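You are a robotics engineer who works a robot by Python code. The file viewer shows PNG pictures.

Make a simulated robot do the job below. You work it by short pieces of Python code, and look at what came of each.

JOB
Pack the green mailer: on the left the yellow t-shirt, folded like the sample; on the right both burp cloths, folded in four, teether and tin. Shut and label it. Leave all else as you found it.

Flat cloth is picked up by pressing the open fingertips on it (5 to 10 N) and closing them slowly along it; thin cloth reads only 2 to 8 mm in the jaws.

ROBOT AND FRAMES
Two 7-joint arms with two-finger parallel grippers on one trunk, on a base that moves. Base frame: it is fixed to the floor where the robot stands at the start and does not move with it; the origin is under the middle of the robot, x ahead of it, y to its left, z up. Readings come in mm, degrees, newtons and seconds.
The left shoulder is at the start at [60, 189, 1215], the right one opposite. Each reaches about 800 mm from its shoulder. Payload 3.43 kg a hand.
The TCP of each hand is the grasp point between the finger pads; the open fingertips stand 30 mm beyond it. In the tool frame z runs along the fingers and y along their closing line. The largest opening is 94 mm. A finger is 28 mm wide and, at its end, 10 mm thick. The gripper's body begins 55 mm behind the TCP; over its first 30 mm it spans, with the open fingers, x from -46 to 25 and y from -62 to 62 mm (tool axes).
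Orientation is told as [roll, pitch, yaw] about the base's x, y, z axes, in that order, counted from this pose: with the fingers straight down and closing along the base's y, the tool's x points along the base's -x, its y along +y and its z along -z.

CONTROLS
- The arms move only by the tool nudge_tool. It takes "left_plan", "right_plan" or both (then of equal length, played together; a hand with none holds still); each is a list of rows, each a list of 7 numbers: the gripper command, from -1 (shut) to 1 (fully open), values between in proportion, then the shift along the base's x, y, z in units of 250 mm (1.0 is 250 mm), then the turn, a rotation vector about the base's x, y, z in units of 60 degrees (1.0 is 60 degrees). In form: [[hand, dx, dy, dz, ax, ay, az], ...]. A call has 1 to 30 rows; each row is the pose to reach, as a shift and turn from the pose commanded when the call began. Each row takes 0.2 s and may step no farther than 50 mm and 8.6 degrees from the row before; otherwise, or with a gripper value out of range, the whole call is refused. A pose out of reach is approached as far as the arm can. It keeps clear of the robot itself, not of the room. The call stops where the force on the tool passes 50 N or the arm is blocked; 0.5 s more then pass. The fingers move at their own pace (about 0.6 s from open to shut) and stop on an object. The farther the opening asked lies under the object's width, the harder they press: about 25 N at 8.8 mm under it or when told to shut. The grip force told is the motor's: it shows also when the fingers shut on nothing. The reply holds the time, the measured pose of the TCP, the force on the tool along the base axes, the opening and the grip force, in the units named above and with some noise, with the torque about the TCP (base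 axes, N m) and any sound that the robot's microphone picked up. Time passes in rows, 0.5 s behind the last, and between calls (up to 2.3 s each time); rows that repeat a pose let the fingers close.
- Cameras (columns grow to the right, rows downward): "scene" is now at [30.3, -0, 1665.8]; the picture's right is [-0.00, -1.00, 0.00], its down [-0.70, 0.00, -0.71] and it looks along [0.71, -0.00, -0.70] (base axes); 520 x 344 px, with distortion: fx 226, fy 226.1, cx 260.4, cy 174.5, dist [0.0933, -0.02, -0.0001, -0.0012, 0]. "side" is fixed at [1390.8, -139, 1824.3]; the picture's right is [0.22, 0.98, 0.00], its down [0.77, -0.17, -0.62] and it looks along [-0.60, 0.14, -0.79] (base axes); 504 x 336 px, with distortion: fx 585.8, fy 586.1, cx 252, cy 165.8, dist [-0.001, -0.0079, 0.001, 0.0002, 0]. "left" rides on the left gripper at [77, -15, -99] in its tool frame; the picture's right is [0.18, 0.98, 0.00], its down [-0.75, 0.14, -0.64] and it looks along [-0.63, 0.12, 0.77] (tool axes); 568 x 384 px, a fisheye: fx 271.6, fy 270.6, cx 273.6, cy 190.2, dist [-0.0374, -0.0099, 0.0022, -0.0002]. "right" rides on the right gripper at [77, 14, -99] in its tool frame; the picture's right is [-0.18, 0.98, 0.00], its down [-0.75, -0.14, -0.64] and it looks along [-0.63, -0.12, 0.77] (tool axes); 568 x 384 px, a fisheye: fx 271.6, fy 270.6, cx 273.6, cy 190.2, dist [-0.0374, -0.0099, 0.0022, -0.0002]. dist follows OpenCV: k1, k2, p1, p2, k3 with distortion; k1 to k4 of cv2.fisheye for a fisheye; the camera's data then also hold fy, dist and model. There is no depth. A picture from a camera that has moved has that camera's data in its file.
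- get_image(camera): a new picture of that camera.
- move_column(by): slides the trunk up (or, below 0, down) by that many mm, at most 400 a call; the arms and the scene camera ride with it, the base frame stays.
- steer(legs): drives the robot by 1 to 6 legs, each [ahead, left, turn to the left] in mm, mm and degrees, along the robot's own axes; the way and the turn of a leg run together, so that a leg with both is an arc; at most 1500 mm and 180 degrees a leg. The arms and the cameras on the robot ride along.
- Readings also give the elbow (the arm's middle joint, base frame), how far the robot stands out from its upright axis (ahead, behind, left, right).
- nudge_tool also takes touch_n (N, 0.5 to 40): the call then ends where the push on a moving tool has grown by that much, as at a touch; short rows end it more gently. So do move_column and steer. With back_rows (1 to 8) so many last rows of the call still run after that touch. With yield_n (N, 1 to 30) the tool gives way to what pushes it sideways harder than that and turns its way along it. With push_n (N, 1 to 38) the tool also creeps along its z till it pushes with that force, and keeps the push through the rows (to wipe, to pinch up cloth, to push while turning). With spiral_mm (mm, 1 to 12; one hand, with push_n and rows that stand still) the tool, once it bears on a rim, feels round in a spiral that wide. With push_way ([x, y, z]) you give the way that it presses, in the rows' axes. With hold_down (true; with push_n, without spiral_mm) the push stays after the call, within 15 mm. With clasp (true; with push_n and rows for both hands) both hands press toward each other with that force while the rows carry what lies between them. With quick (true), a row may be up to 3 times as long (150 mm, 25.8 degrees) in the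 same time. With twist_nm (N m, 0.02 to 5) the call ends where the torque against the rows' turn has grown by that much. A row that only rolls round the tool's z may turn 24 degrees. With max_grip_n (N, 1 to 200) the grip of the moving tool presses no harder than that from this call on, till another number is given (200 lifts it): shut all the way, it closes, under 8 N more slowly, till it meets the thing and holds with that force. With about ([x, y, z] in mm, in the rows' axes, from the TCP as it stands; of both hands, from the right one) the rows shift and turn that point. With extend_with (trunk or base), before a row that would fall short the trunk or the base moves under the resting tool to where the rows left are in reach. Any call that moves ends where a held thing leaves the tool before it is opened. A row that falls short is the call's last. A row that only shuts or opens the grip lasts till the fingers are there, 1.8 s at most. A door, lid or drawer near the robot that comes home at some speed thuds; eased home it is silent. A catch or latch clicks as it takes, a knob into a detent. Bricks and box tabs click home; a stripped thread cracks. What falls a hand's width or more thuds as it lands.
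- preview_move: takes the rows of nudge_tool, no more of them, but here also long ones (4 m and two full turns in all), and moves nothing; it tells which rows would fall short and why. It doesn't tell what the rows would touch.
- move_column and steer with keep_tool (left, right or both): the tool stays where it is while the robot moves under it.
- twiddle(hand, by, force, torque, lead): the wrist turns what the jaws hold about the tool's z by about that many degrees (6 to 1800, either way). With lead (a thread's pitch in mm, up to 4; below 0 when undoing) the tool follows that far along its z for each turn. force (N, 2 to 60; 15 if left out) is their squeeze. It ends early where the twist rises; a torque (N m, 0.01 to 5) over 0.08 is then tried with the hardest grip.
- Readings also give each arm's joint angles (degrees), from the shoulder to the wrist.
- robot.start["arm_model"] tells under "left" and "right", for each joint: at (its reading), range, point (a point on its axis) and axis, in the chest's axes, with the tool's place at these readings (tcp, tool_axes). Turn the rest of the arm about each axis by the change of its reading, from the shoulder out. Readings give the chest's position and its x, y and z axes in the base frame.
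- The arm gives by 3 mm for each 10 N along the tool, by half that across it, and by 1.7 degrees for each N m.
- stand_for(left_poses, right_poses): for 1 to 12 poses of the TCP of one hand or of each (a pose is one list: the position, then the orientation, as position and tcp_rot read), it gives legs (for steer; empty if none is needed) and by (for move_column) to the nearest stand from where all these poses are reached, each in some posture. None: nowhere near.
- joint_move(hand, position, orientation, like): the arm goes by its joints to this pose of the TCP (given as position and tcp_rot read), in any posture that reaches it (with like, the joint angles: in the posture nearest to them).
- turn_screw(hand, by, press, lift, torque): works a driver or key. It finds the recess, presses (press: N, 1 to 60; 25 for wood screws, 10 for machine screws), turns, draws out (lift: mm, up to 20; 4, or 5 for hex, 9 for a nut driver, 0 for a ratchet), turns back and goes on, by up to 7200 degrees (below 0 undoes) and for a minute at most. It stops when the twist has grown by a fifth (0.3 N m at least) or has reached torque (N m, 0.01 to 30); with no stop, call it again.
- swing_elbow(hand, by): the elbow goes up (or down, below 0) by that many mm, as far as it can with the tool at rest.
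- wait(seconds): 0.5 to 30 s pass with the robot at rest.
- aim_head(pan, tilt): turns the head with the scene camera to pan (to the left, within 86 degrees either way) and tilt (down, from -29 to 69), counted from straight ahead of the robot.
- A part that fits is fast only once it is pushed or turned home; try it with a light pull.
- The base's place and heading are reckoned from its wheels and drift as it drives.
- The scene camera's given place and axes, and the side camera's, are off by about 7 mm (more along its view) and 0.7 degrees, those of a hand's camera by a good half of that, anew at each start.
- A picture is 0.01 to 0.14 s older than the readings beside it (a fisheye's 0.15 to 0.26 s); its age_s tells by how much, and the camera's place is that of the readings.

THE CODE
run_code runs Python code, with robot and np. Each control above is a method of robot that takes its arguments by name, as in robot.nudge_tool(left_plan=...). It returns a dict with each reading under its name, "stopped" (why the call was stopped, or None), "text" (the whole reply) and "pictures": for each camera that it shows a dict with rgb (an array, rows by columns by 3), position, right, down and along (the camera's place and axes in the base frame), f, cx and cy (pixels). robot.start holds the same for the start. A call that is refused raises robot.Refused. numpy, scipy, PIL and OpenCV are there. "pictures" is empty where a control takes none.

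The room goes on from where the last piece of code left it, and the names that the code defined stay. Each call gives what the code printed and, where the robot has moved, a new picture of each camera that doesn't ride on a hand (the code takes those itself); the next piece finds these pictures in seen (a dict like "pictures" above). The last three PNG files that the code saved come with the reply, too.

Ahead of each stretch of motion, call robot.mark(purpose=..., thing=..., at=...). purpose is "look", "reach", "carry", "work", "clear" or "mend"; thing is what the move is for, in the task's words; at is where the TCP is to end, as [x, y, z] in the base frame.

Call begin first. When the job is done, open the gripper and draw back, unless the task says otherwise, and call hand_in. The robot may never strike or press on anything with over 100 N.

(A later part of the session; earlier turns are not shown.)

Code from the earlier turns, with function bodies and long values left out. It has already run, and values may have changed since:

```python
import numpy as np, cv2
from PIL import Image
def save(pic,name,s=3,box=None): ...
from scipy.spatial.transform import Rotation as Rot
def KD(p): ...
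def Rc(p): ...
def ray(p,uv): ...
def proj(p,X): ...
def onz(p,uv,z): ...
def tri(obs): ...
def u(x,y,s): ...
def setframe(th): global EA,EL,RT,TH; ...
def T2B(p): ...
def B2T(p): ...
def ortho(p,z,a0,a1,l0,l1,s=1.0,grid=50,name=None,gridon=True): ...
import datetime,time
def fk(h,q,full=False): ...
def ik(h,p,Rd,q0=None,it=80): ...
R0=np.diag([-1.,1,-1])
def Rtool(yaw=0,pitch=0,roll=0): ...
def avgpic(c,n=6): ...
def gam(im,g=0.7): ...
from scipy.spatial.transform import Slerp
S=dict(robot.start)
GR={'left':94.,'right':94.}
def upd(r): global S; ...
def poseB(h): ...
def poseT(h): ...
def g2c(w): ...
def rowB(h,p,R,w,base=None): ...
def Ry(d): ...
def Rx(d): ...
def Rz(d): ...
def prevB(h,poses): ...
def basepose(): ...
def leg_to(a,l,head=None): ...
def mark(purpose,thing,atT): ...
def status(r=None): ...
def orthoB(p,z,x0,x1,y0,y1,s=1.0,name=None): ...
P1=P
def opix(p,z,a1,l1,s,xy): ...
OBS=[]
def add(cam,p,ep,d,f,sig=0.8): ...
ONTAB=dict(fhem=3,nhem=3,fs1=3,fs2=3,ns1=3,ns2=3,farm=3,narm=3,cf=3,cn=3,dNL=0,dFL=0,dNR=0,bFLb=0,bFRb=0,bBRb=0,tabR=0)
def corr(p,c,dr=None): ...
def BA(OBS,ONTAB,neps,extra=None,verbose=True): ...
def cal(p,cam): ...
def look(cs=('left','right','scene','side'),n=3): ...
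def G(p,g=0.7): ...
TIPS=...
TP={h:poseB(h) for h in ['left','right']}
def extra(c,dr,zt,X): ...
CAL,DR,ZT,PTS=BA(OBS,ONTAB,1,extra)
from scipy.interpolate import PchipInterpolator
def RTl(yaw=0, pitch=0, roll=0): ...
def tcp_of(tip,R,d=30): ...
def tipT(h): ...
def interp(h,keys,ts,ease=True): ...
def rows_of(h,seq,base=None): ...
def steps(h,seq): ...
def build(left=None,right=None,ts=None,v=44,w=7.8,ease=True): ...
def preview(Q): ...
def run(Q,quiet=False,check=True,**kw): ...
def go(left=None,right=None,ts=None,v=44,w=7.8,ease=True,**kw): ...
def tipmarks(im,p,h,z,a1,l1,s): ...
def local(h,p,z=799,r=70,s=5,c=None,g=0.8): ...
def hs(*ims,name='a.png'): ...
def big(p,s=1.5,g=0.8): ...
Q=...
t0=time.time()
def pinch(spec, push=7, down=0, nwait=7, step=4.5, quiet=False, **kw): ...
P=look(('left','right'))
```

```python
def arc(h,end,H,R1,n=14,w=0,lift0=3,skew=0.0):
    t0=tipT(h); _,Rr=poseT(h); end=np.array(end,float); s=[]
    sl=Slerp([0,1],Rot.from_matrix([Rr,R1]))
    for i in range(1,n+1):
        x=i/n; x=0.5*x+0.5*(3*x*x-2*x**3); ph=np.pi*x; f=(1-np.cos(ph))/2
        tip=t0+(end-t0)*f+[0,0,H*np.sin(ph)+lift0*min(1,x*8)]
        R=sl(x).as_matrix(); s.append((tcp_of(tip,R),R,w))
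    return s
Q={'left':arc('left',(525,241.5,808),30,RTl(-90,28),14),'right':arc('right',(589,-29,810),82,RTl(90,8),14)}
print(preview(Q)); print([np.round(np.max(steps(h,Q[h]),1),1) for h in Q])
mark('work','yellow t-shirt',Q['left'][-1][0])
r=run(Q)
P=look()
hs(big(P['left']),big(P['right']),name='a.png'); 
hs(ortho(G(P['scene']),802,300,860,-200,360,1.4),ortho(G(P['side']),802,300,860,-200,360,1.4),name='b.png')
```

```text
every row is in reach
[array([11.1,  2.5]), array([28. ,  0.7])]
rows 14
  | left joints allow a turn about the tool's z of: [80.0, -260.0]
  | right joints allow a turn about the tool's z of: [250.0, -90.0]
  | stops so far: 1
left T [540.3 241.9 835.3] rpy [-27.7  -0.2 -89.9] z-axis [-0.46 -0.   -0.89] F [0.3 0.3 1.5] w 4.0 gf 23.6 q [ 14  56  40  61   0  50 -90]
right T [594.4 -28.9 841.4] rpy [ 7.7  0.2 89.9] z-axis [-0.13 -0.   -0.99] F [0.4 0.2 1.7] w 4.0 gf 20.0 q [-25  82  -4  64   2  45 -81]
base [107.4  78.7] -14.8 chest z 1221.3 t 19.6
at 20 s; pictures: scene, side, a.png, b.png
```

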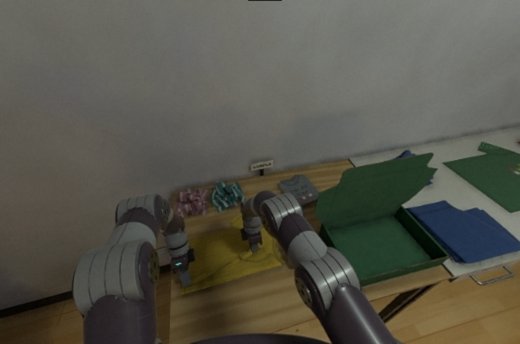

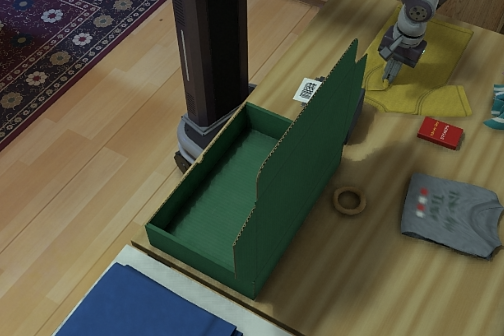

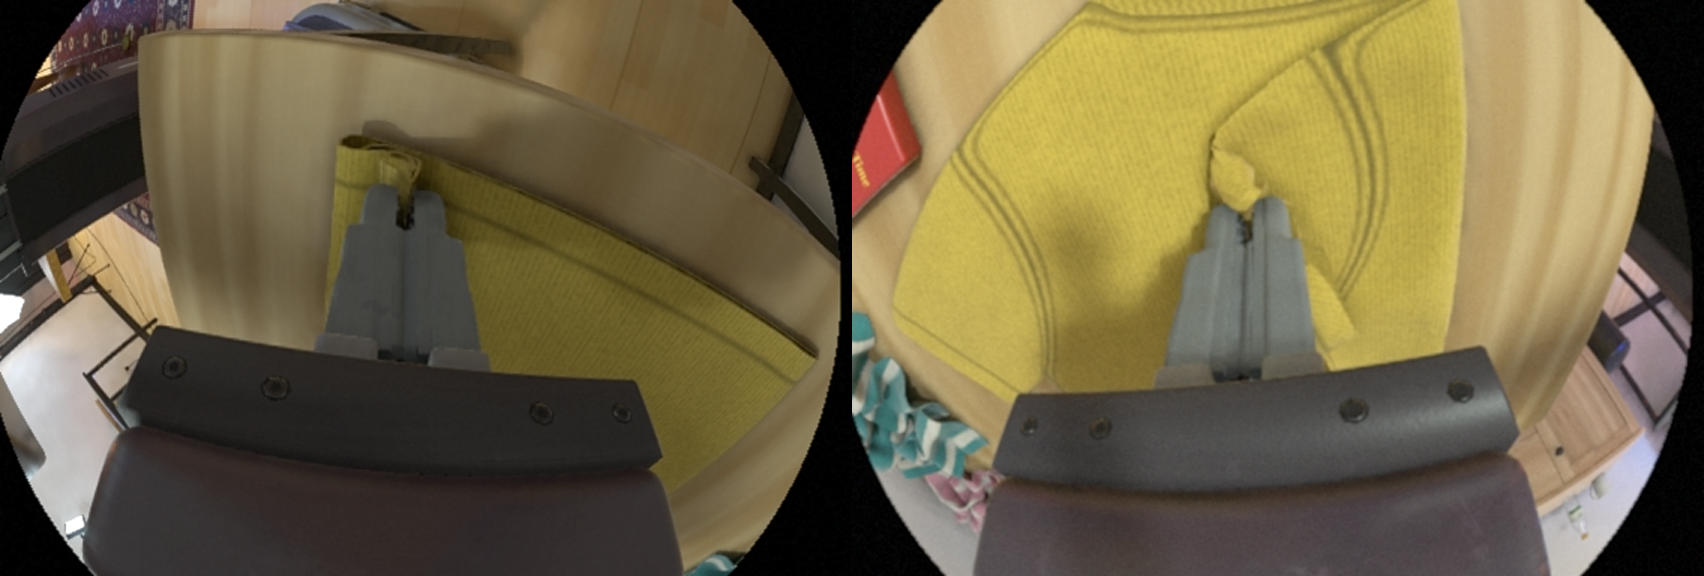

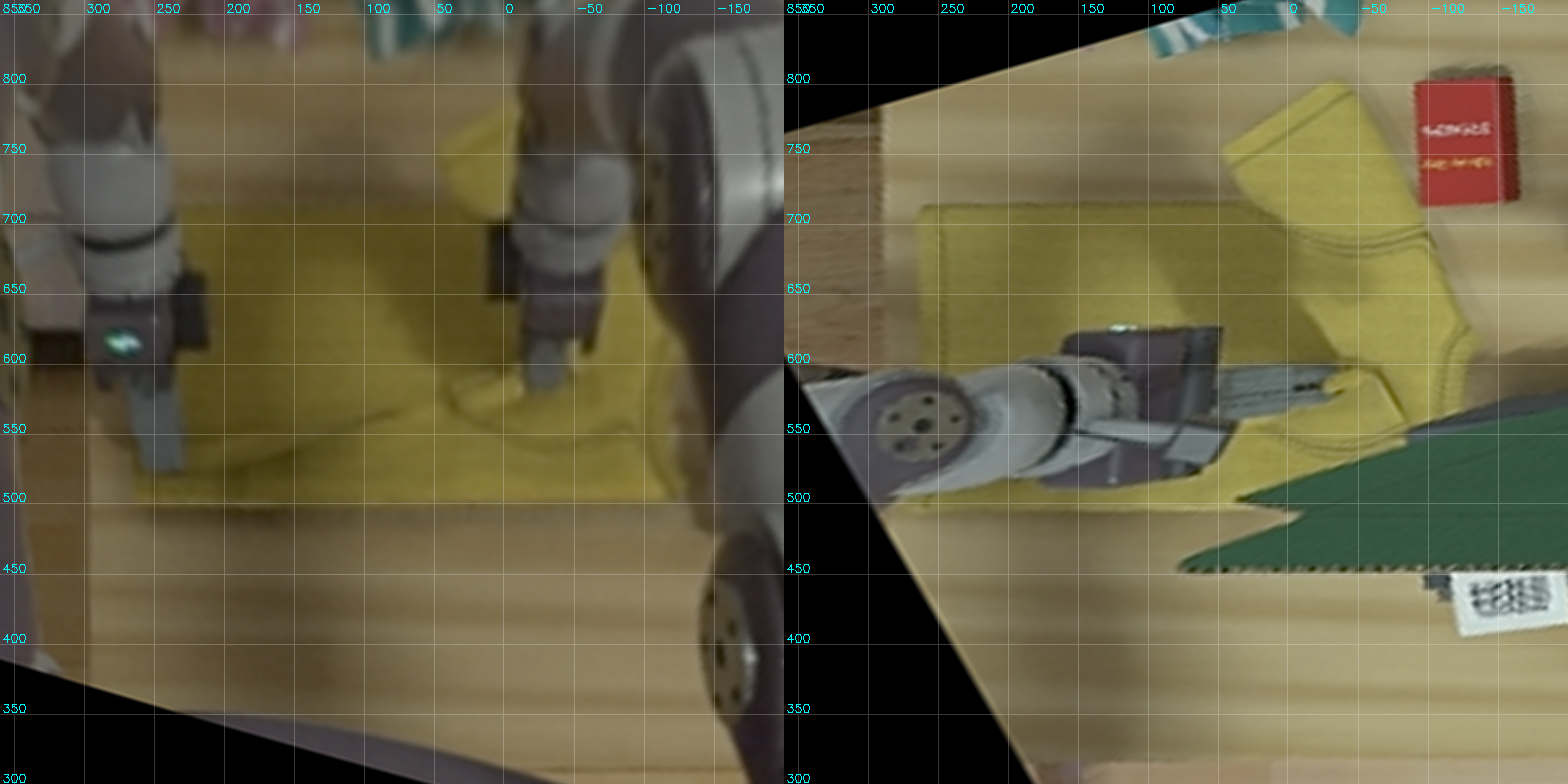

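```python
def K(tip,R,w=None): return (tcp_of(tip,R),R,w)
mark('clear','yellow t-shirt',(595,235,915))
r=go(left=[K((538,241.5,813),RTl(-90,14),26),K((578,241.5,810),RTl(-90,0),26),K((597,225,885),RTl(-100,0),34)],
     right=[K((603,-29,812),RTl(90,3),26),K((638,-29,813),RTl(90,-2),26),K((615,-55,885),RTl(80,0),42)],ts=[3,3,4])
P=look()
hs(big(P['left']),big(P['right']),name='a.png'); 
hs(ortho(G(P['scene']),802,300,860,-200,360,1.4),ortho(G(P['left']),802,300,860,-200,360,1.4),name='b.png')
```

```text
rows 10
  | left joints allow a turn about the tool's z of: [70.0, -270.0]
  | right joints allow a turn about the tool's z of: [240.0, -100.0]
  | stops so far: 1
left T [595.4 225.1 915.2] rpy [  -0.1   -0.2 -100. ] z-axis [-0. -0. -1.] F [-0.1  0.1  0. ] w 35.0 gf 0.1 q [ 12  30  49  78   0  23 -97]
right T [613.8 -55.4 915.7] rpy [ 0.2  0.3 80.3] z-axis [-0. -0. -1.] F [ 0.2 -0.1  0.1] w 42.0 gf 0.1 q [-22  68  -2  76   0  38 -72]
base [107.4  78.7] -14.8 chest z 1221.2 t 23.1
at 23 s; pictures: scene, side, a.png, b.png
```

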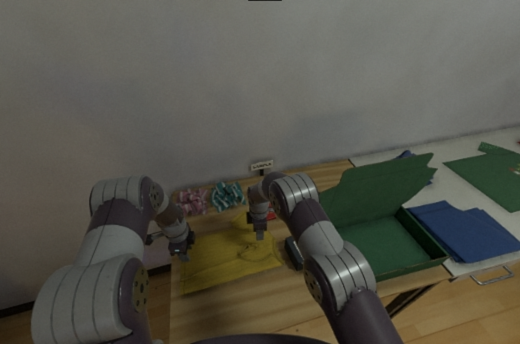

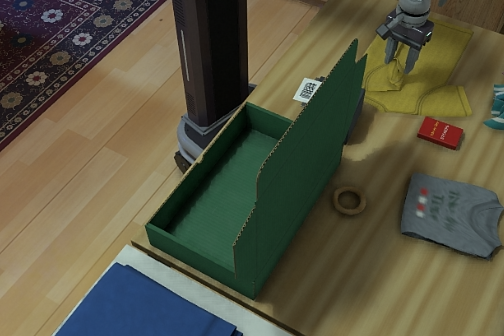

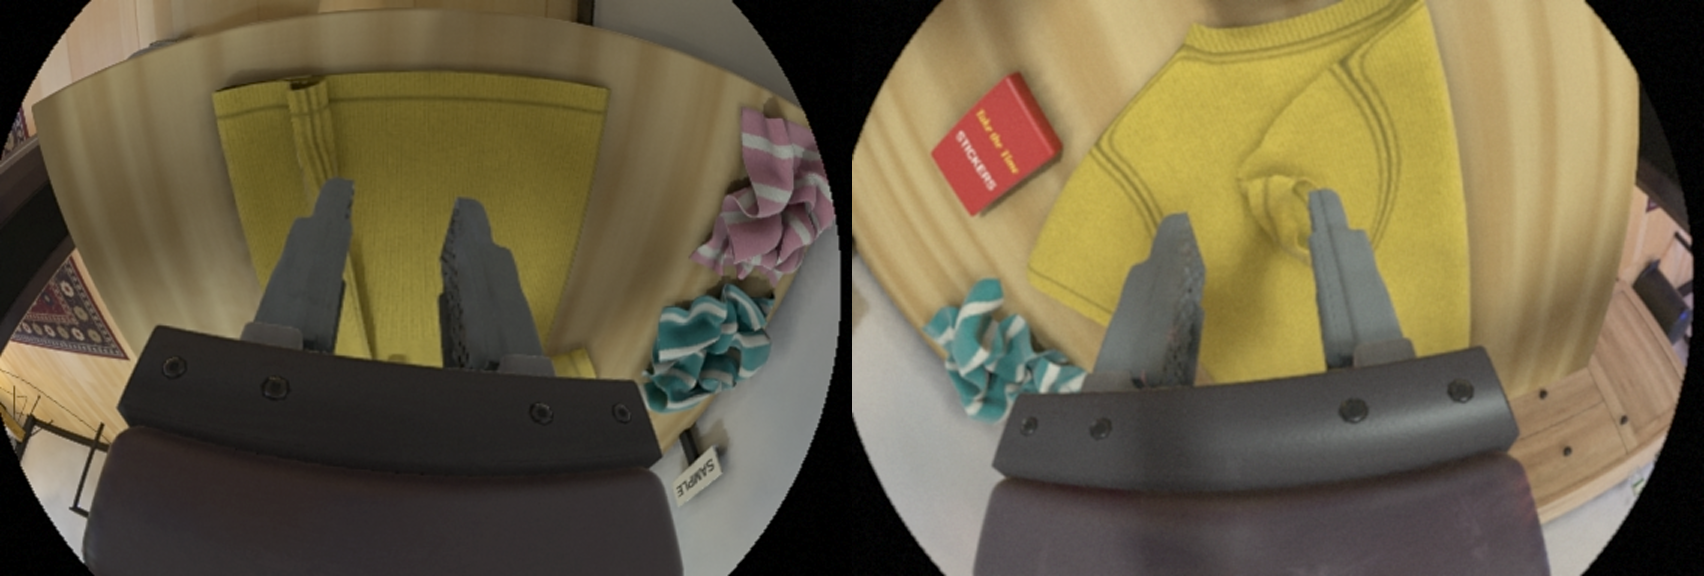

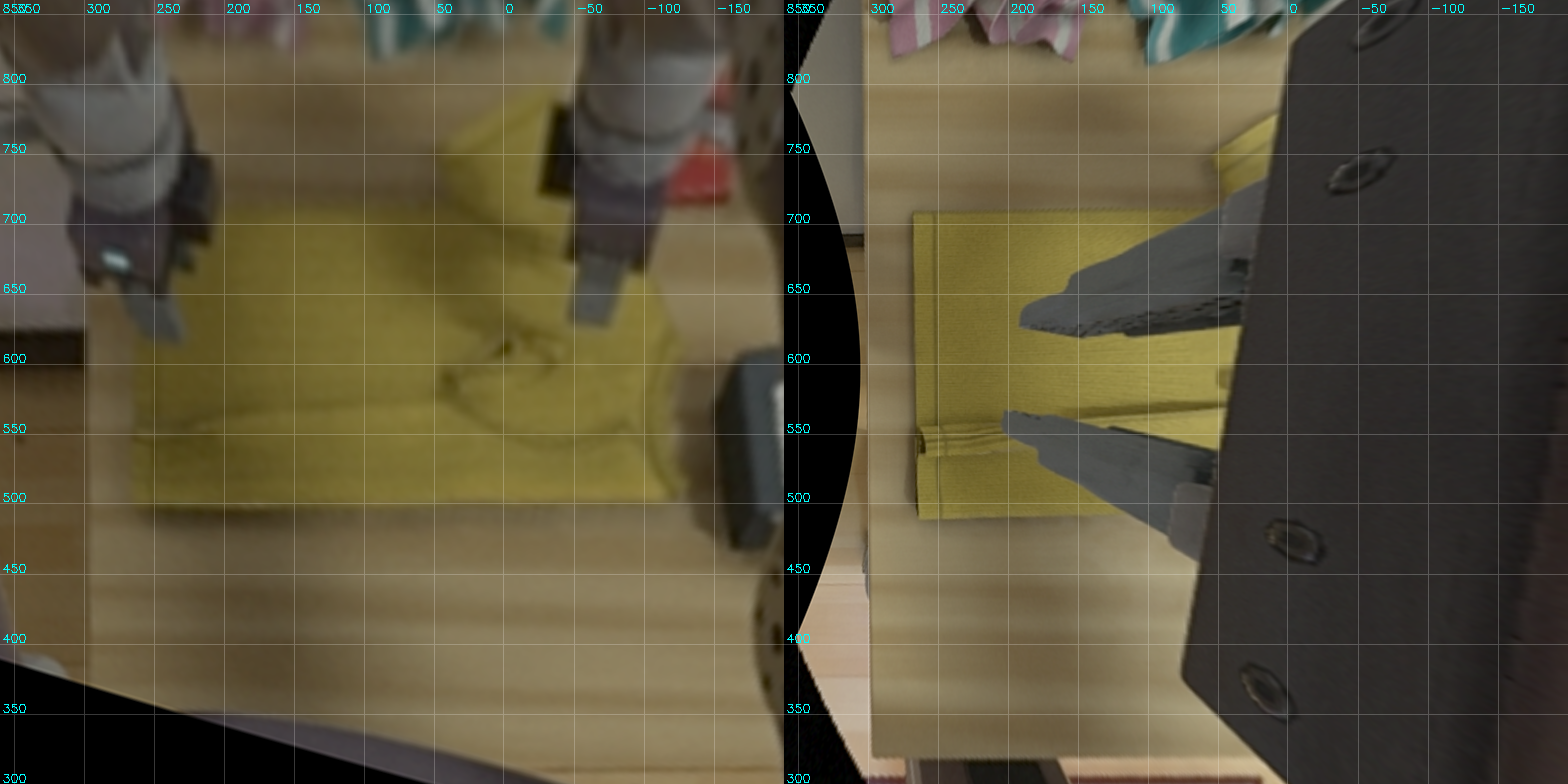

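```python
P2=P
def crop(p,box,s=5,g=0.8): return cv2.resize(gam(p['rgb'][box[1]:box[3],box[0]:box[2]],g),None,fx=s,fy=s,interpolation=cv2.INTER_CUBIC)
hs(crop(P['left'],(130,35,260,165),6),crop(P['right'],(230,70,360,200),6),name='a.png')
hs(crop(P['left'],(410,60,568,290),4),crop(P['right'],(30,170,170,290),6),name='b.png')
hs(crop(P['side'],(350,20,480,130),7),name='c.png')
```

```text
at 23 s; pictures: a.png, b.png, c.png
```

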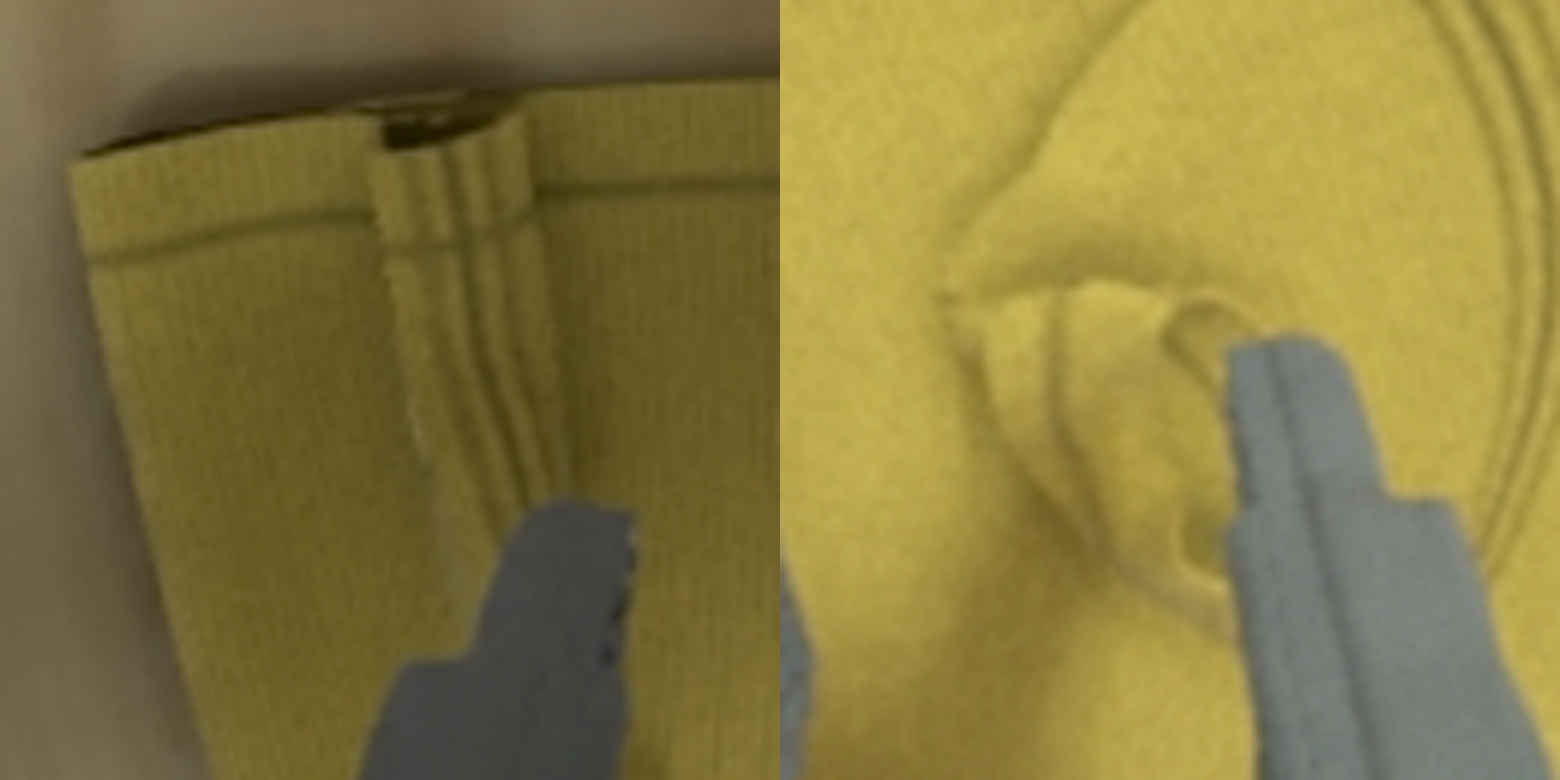

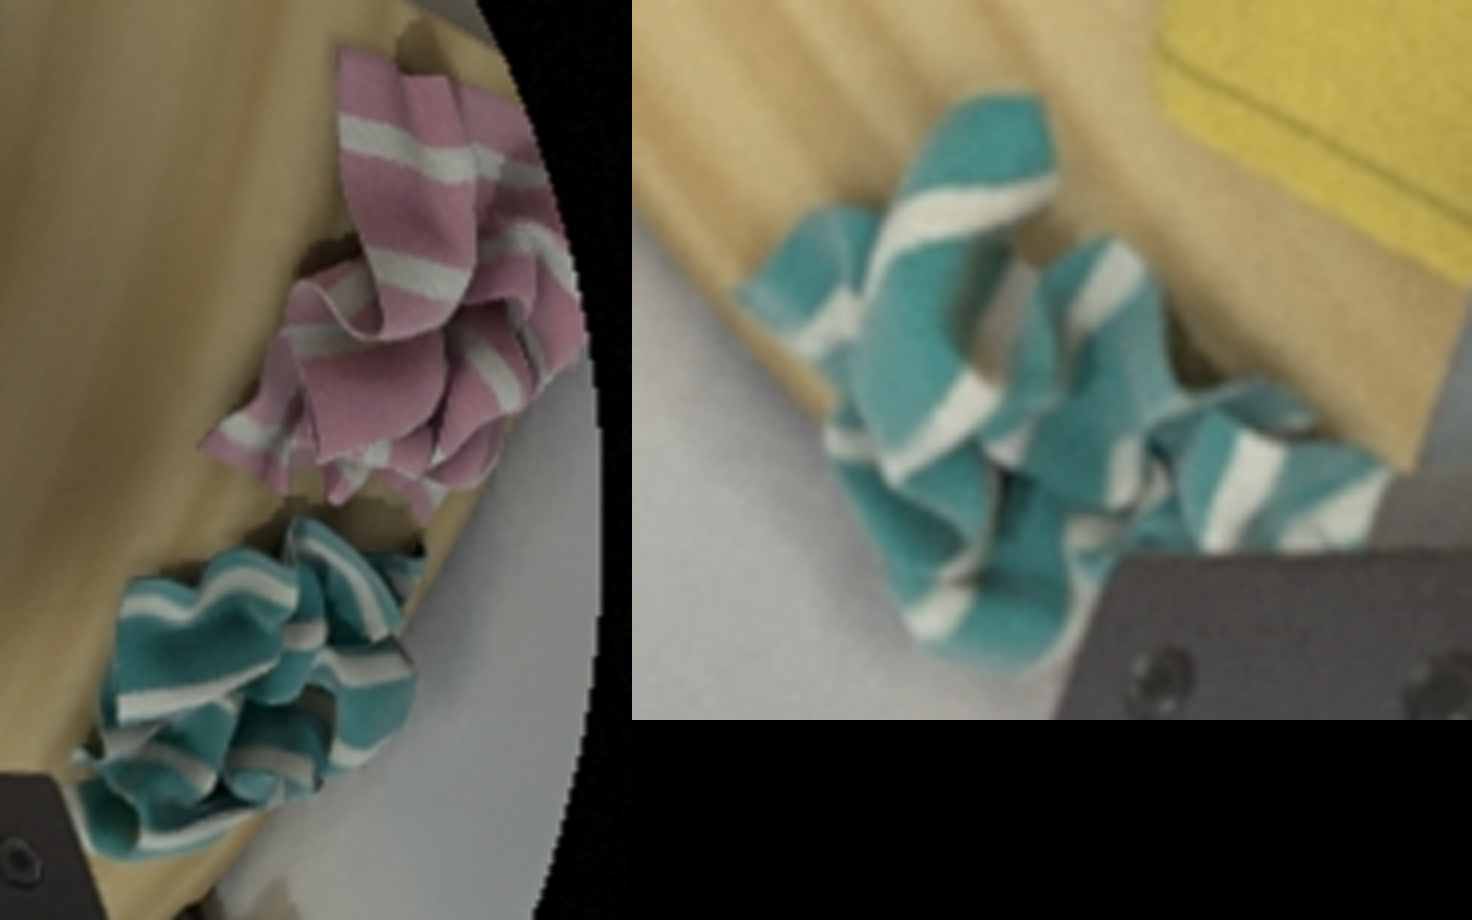

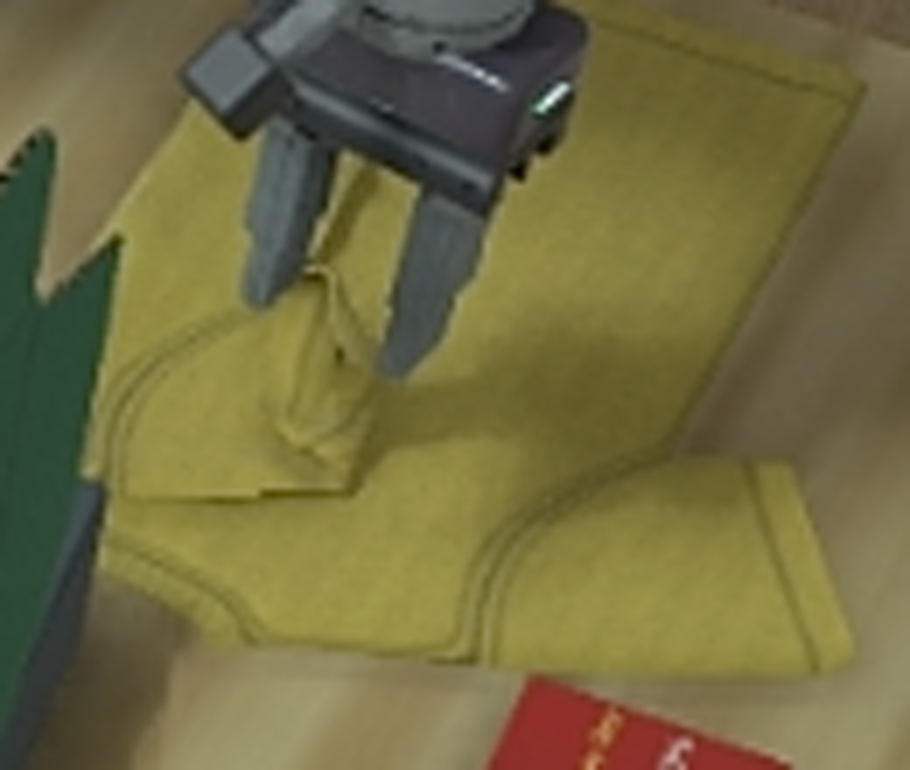

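```python
l1=leg_to(135,-22); 
mark('reach','yellow t-shirt',(690,235,915))
r=upd(robot.steer(legs=[l1,[115,-5,0]])); status(r)
P=look()
hs(big(P['left']),big(P['right']),name='a.png'); 
hs(ortho(G(P['right']),802,450,900,-200,360,1.4),ortho(G(P['left']),802,450,900,-200,360,1.4),name='b.png')
```

```text
| stops so far: 1
left T [683.8 237.7 915.9] rpy [  0.   -0.2 -85.2] z-axis [ 0. -0. -1.] F [-0.1  0.1 -0.1] w 35.0 gf 0.0 q [ 12  30  49  78   0  23 -97]
right T [773.4 -27.8 915.7] rpy [ 0.2  0.2 95.1] z-axis [-0. -0. -1.] F [0.1 0.1 0.1] w 42.0 gf 0.1 q [-22  68  -2  76   0  38 -73]
base [250.  -29.8] 0.2 chest z 1221.2 t 25.9
at 26 s; pictures: scene, side, a.png, b.png
```

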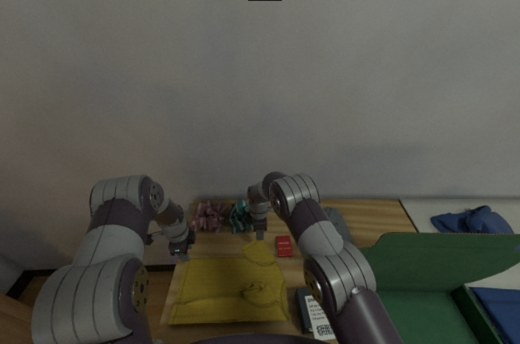

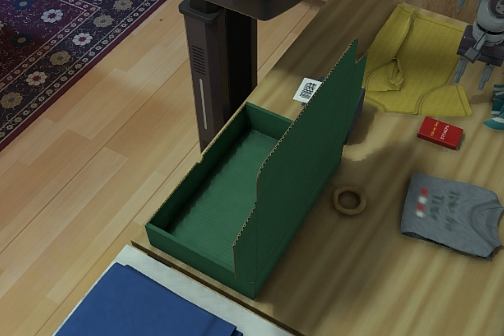

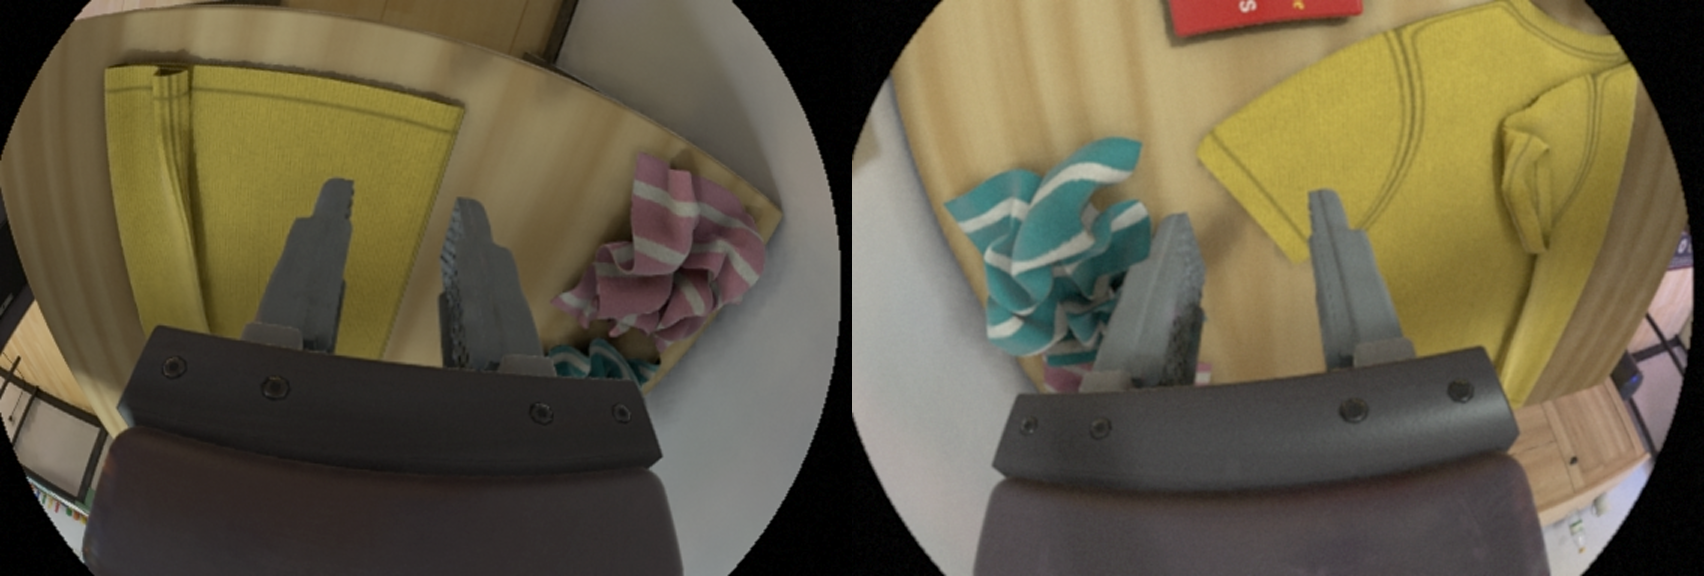

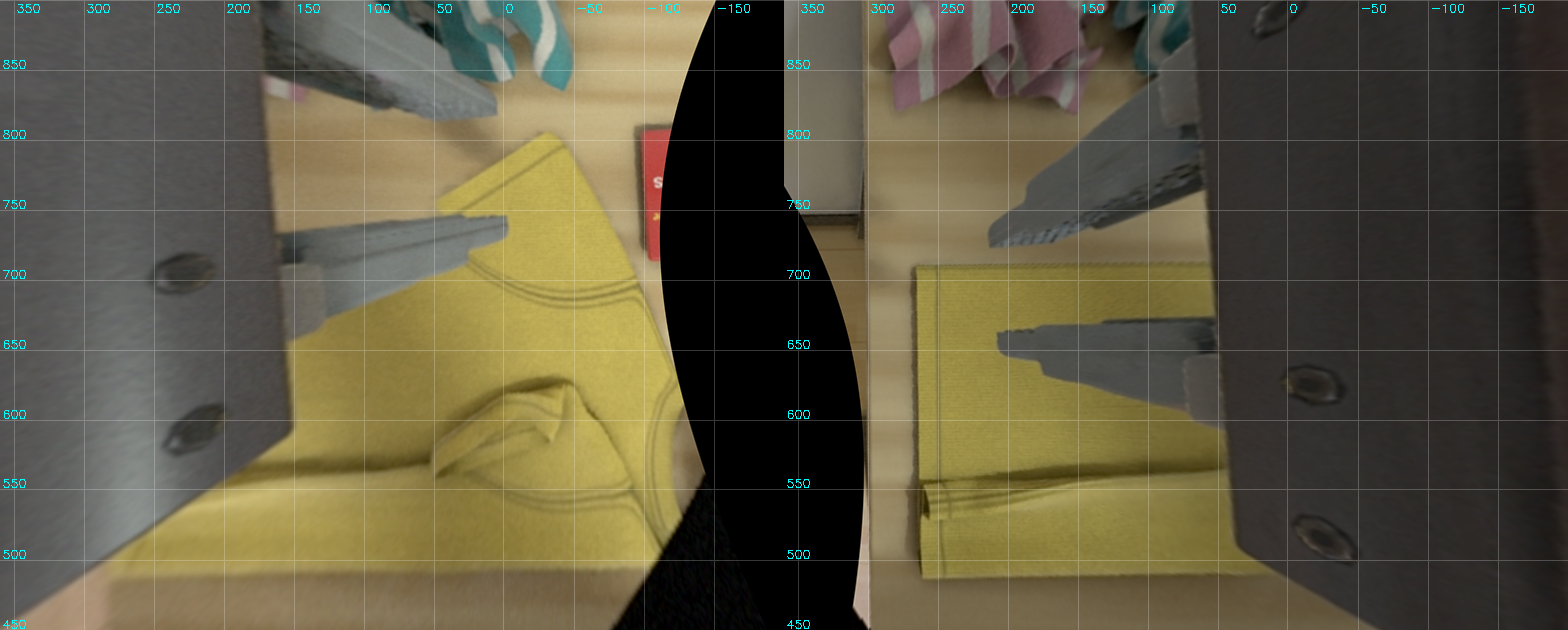

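```python
mark('reach','yellow t-shirt',(684,243,831))
r=go(left=[((694.5,243,840),RTl(-90),27)],right=[((774,-31,840),RTl(90),32)],ts=[5],quiet=True)
P=look(('left','right'),1); L0=[local('left',P['left'],802),local('right',P['right'],802)]
hs(*L0,name='a.png'); status(r)
```

```text
| left joints allow a turn about the tool's z of: [70.0, -270.0]
  | right joints allow a turn about the tool's z of: [240.0, -100.0]
  | stops so far: 1
left T [695.2 242.6 840.2] rpy [ -0.   -0.2 -89.7] z-axis [ 0. -0. -1.] F [-0.1  0.1  0.1] w 27.9 gf 0.0 q [  12   45   48   67    0   20 -102]
right T [774.1 -31.1 839.3] rpy [ 0.   0.1 90. ] z-axis [-0. -0. -1.] F [-0.6  0.2  0.3] w 30.9 gf 0.0 q [-22  79  -1  68   0  34 -68]
base [250.  -29.8] 0.2 chest z 1221.2 t 27.5
at 27 s; pictures: scene, side, a.png
```

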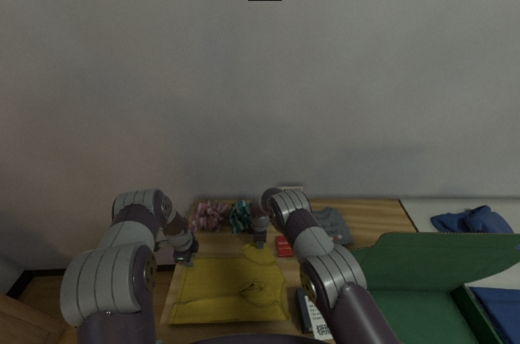

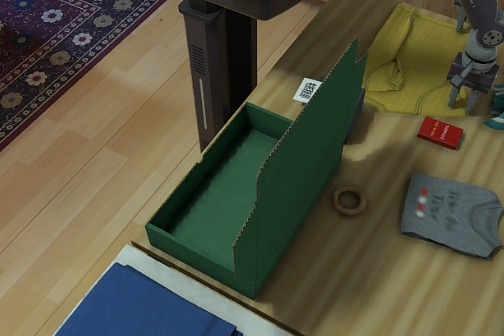

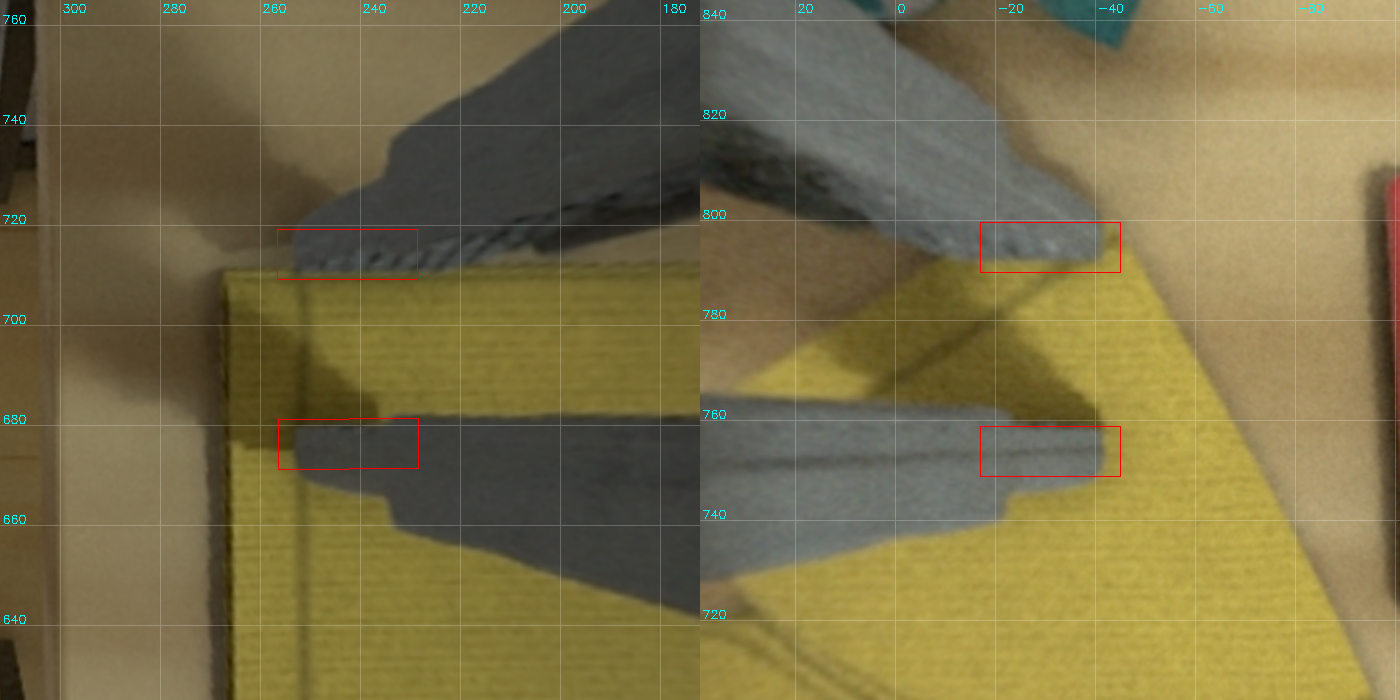

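```python
GR['left']=27.9; GR['right']=31
r=pinch({'left':((-2.5,0,-7),(-1,0,0)),'right':((0,0,-6),(-1,0,0))},nwait=4)
P=look(('left','right'),1)
hs(big(P['left']),big(P['right']),name='a.png')
Q={'left':arc('left',(618,243,809),27,RTl(-90,-32),14),'right':arc('right',(547,-31,817),86,RTl(90,-12),14)}
print(preview(Q))
```

```text
rows 12
  | left joints allow a turn about the tool's z of: [70.0, -270.0]
  | right joints allow a turn about the tool's z of: [240.0, -100.0]
  | stops so far: 1
left T [681.7 243.  829.6] rpy [  0.3  -0.1 -90.1] z-axis [ 0.01 -0.   -1.  ] F [ 1.7 -1.1  7.3] w 2.9 gf 17.3 q [  13   45   50   68    0   16 -103]
right T [762.8 -31.3 831.3] rpy [-0.4 -0.5 89.9] z-axis [ 0.01  0.01 -1.  ] F [1.8 0.2 8.3] w 3.8 gf 18.5 q [-22  78   1  70   0  30 -68]
base [250.  -29.8] 0.2 chest z 1221.1 t 30.2
left hand would fall short: row 8, 9, 10, 11, 12, 13, 14 (row 8: joint 3, 7 at its end (1 is at the shoulder); short by 9.0 mm and 3.0 degrees; another posture of the arm reaches the last pose; with extend_with the robot looks for a place from which the rows are in reach)
at 30 s; pictures: scene, side, a.png
```

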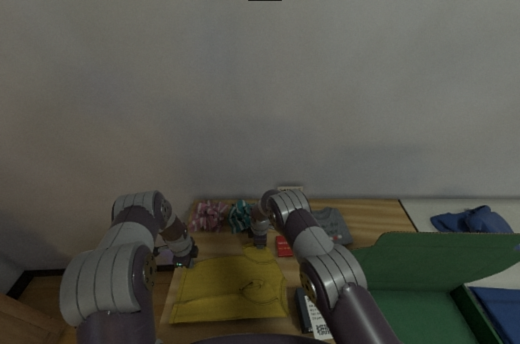

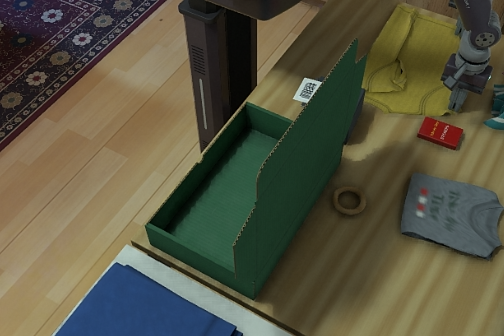

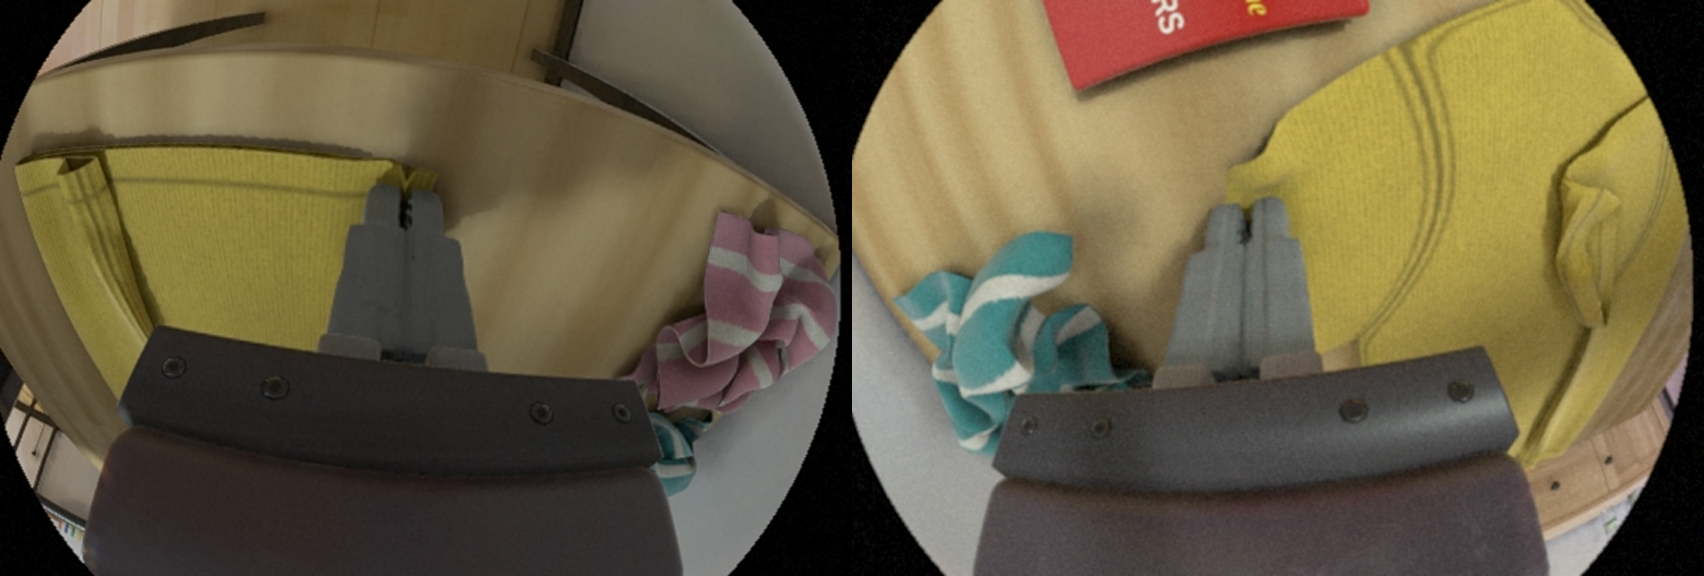

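```python
def shoulder(h):
    c=np.array(S['chest position']); A=np.array(S['chest axes'])
    p,hd=basepose()
    return B2T(c+Rz(hd)@np.array([58,188.8 if h=='left' else -188.8,0]))
def Rpl(h,tip,yaw,tilt):
    d=np.array(tip,float)-shoulder(h); az=np.degrees(np.arctan2(d[1],d[0]))
    return Rz(az)@Ry(tilt)@Rz(-az)@RTl(yaw)
for tl in [-28,-20,-12,0]:
    Q={'left':arc('left',(618,243,809),27,Rpl('left',(630,243,809),-90,tl),14),'right':arc('right',(547,-31,817),86,Rpl('right',(547,-31,817),90,-5),14)}
    t=preview(Q); print(tl,t)
    if 'short' not in t: break
mark('work','yellow t-shirt',Q['left'][-1][0])
r=run(Q)
P=look()
hs(big(P['left']),big(P['right']),name='a.png'); 
hs(ortho(G(P['scene']),802,400,860,-200,360,1.4),ortho(G(P['side']),802,400,860,-200,360,1.4),name='b.png')
```

```text
-28 every row is in reach
rows 14
  | left joints allow a turn about the tool's z of: [60.0, -270.0]
  | right joints allow a turn about the tool's z of: [360.0, -120.0]
  | stops so far: 1
left T [603.  238.9 836.5] rpy [ 26.8   6.8 -88.1] z-axis [ 0.45  0.12 -0.89] F [-0.5 -0.9  0.4] w 2.6 gf 16.3 q [  15   14   93   74    0  -29 -105]
right T [542.6 -33.2 846.5] rpy [-3.4 -2.6 90.2] z-axis [ 0.06  0.05 -1.  ] F [-0.1  0.4  0.7] w 3.8 gf 18.1 q [-39  50  26 112   0 -12 -52]
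base [250.  -29.8] 0.2 chest z 1217.5 t 33.4
at 34 s; pictures: scene, side, a.png, b.png
```

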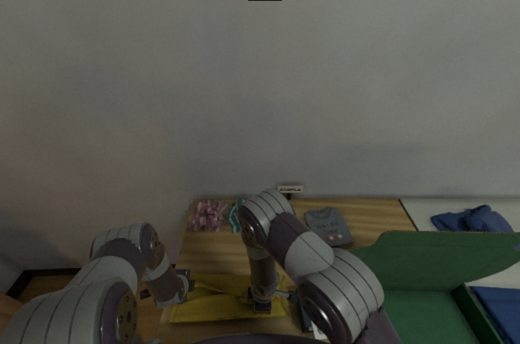

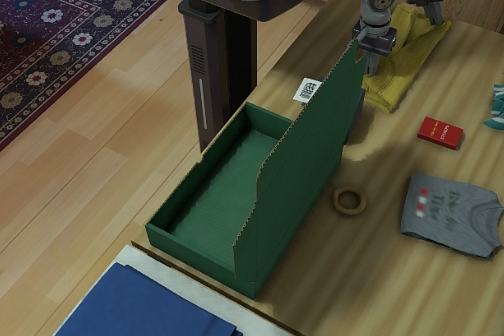

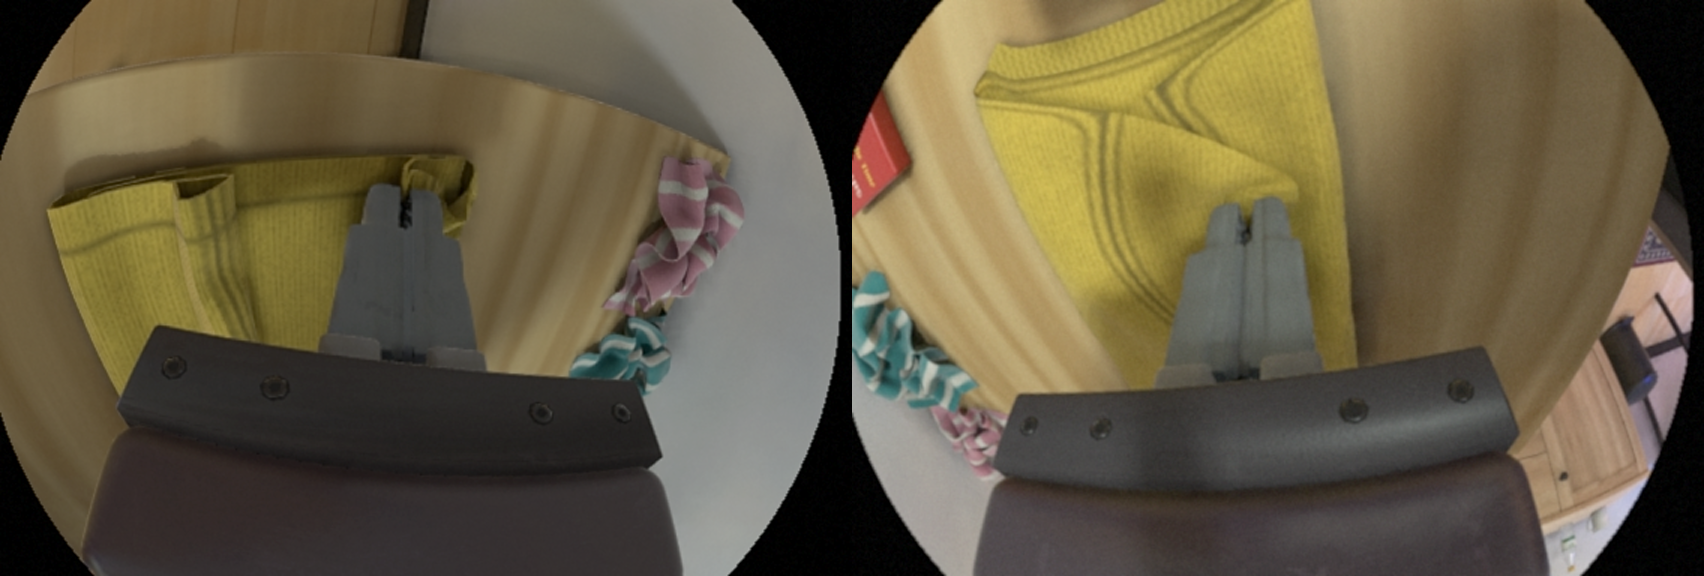

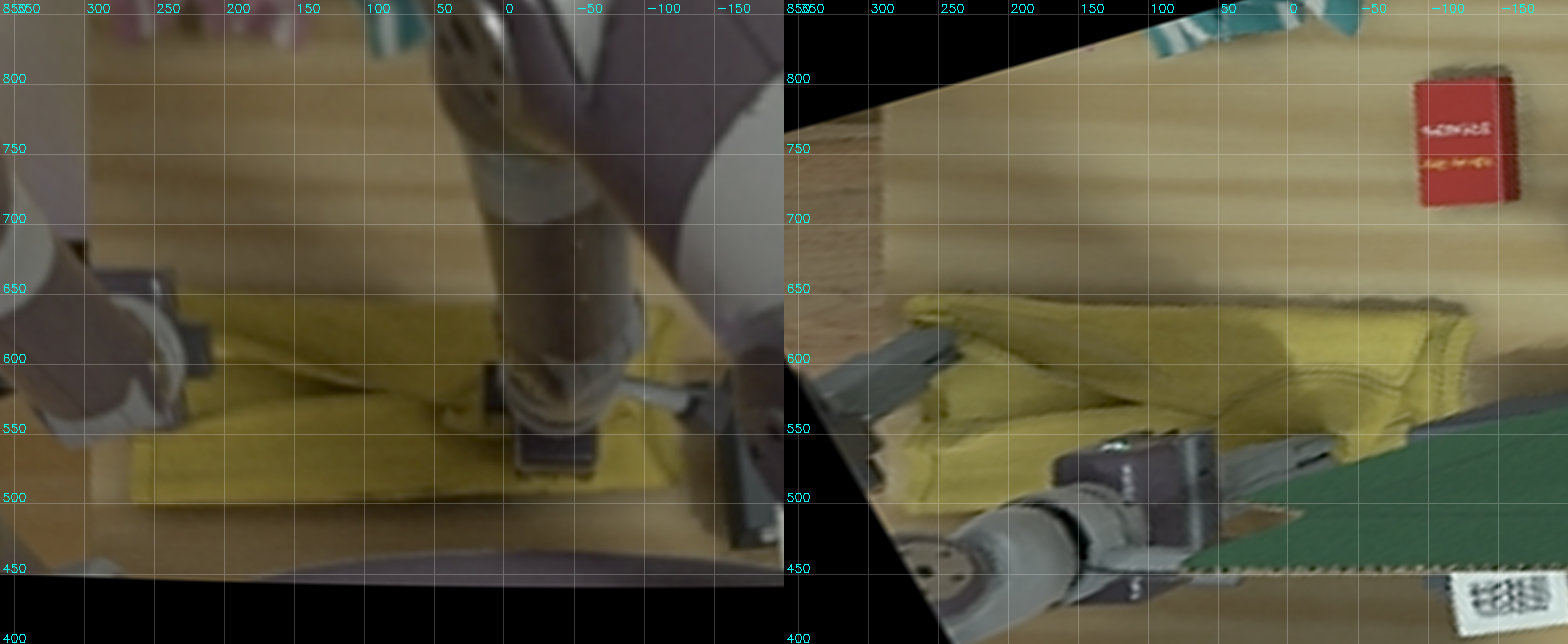

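```python
hs(ortho(G(P['left']),803,460,700,100,320,3.2,grid=20),ortho(G(P['right']),803,460,700,-160,60,3.2,grid=20),name='a.png')
hs(ortho(G(P['scene']),803,460,700,-160,320,3,grid=20),name='b.png')
hs(ortho(G(P['side']),803,460,700,-160,320,3,grid=20),name='c.png')
```

```text
at 34 s; pictures: a.png, b.png, c.png
```

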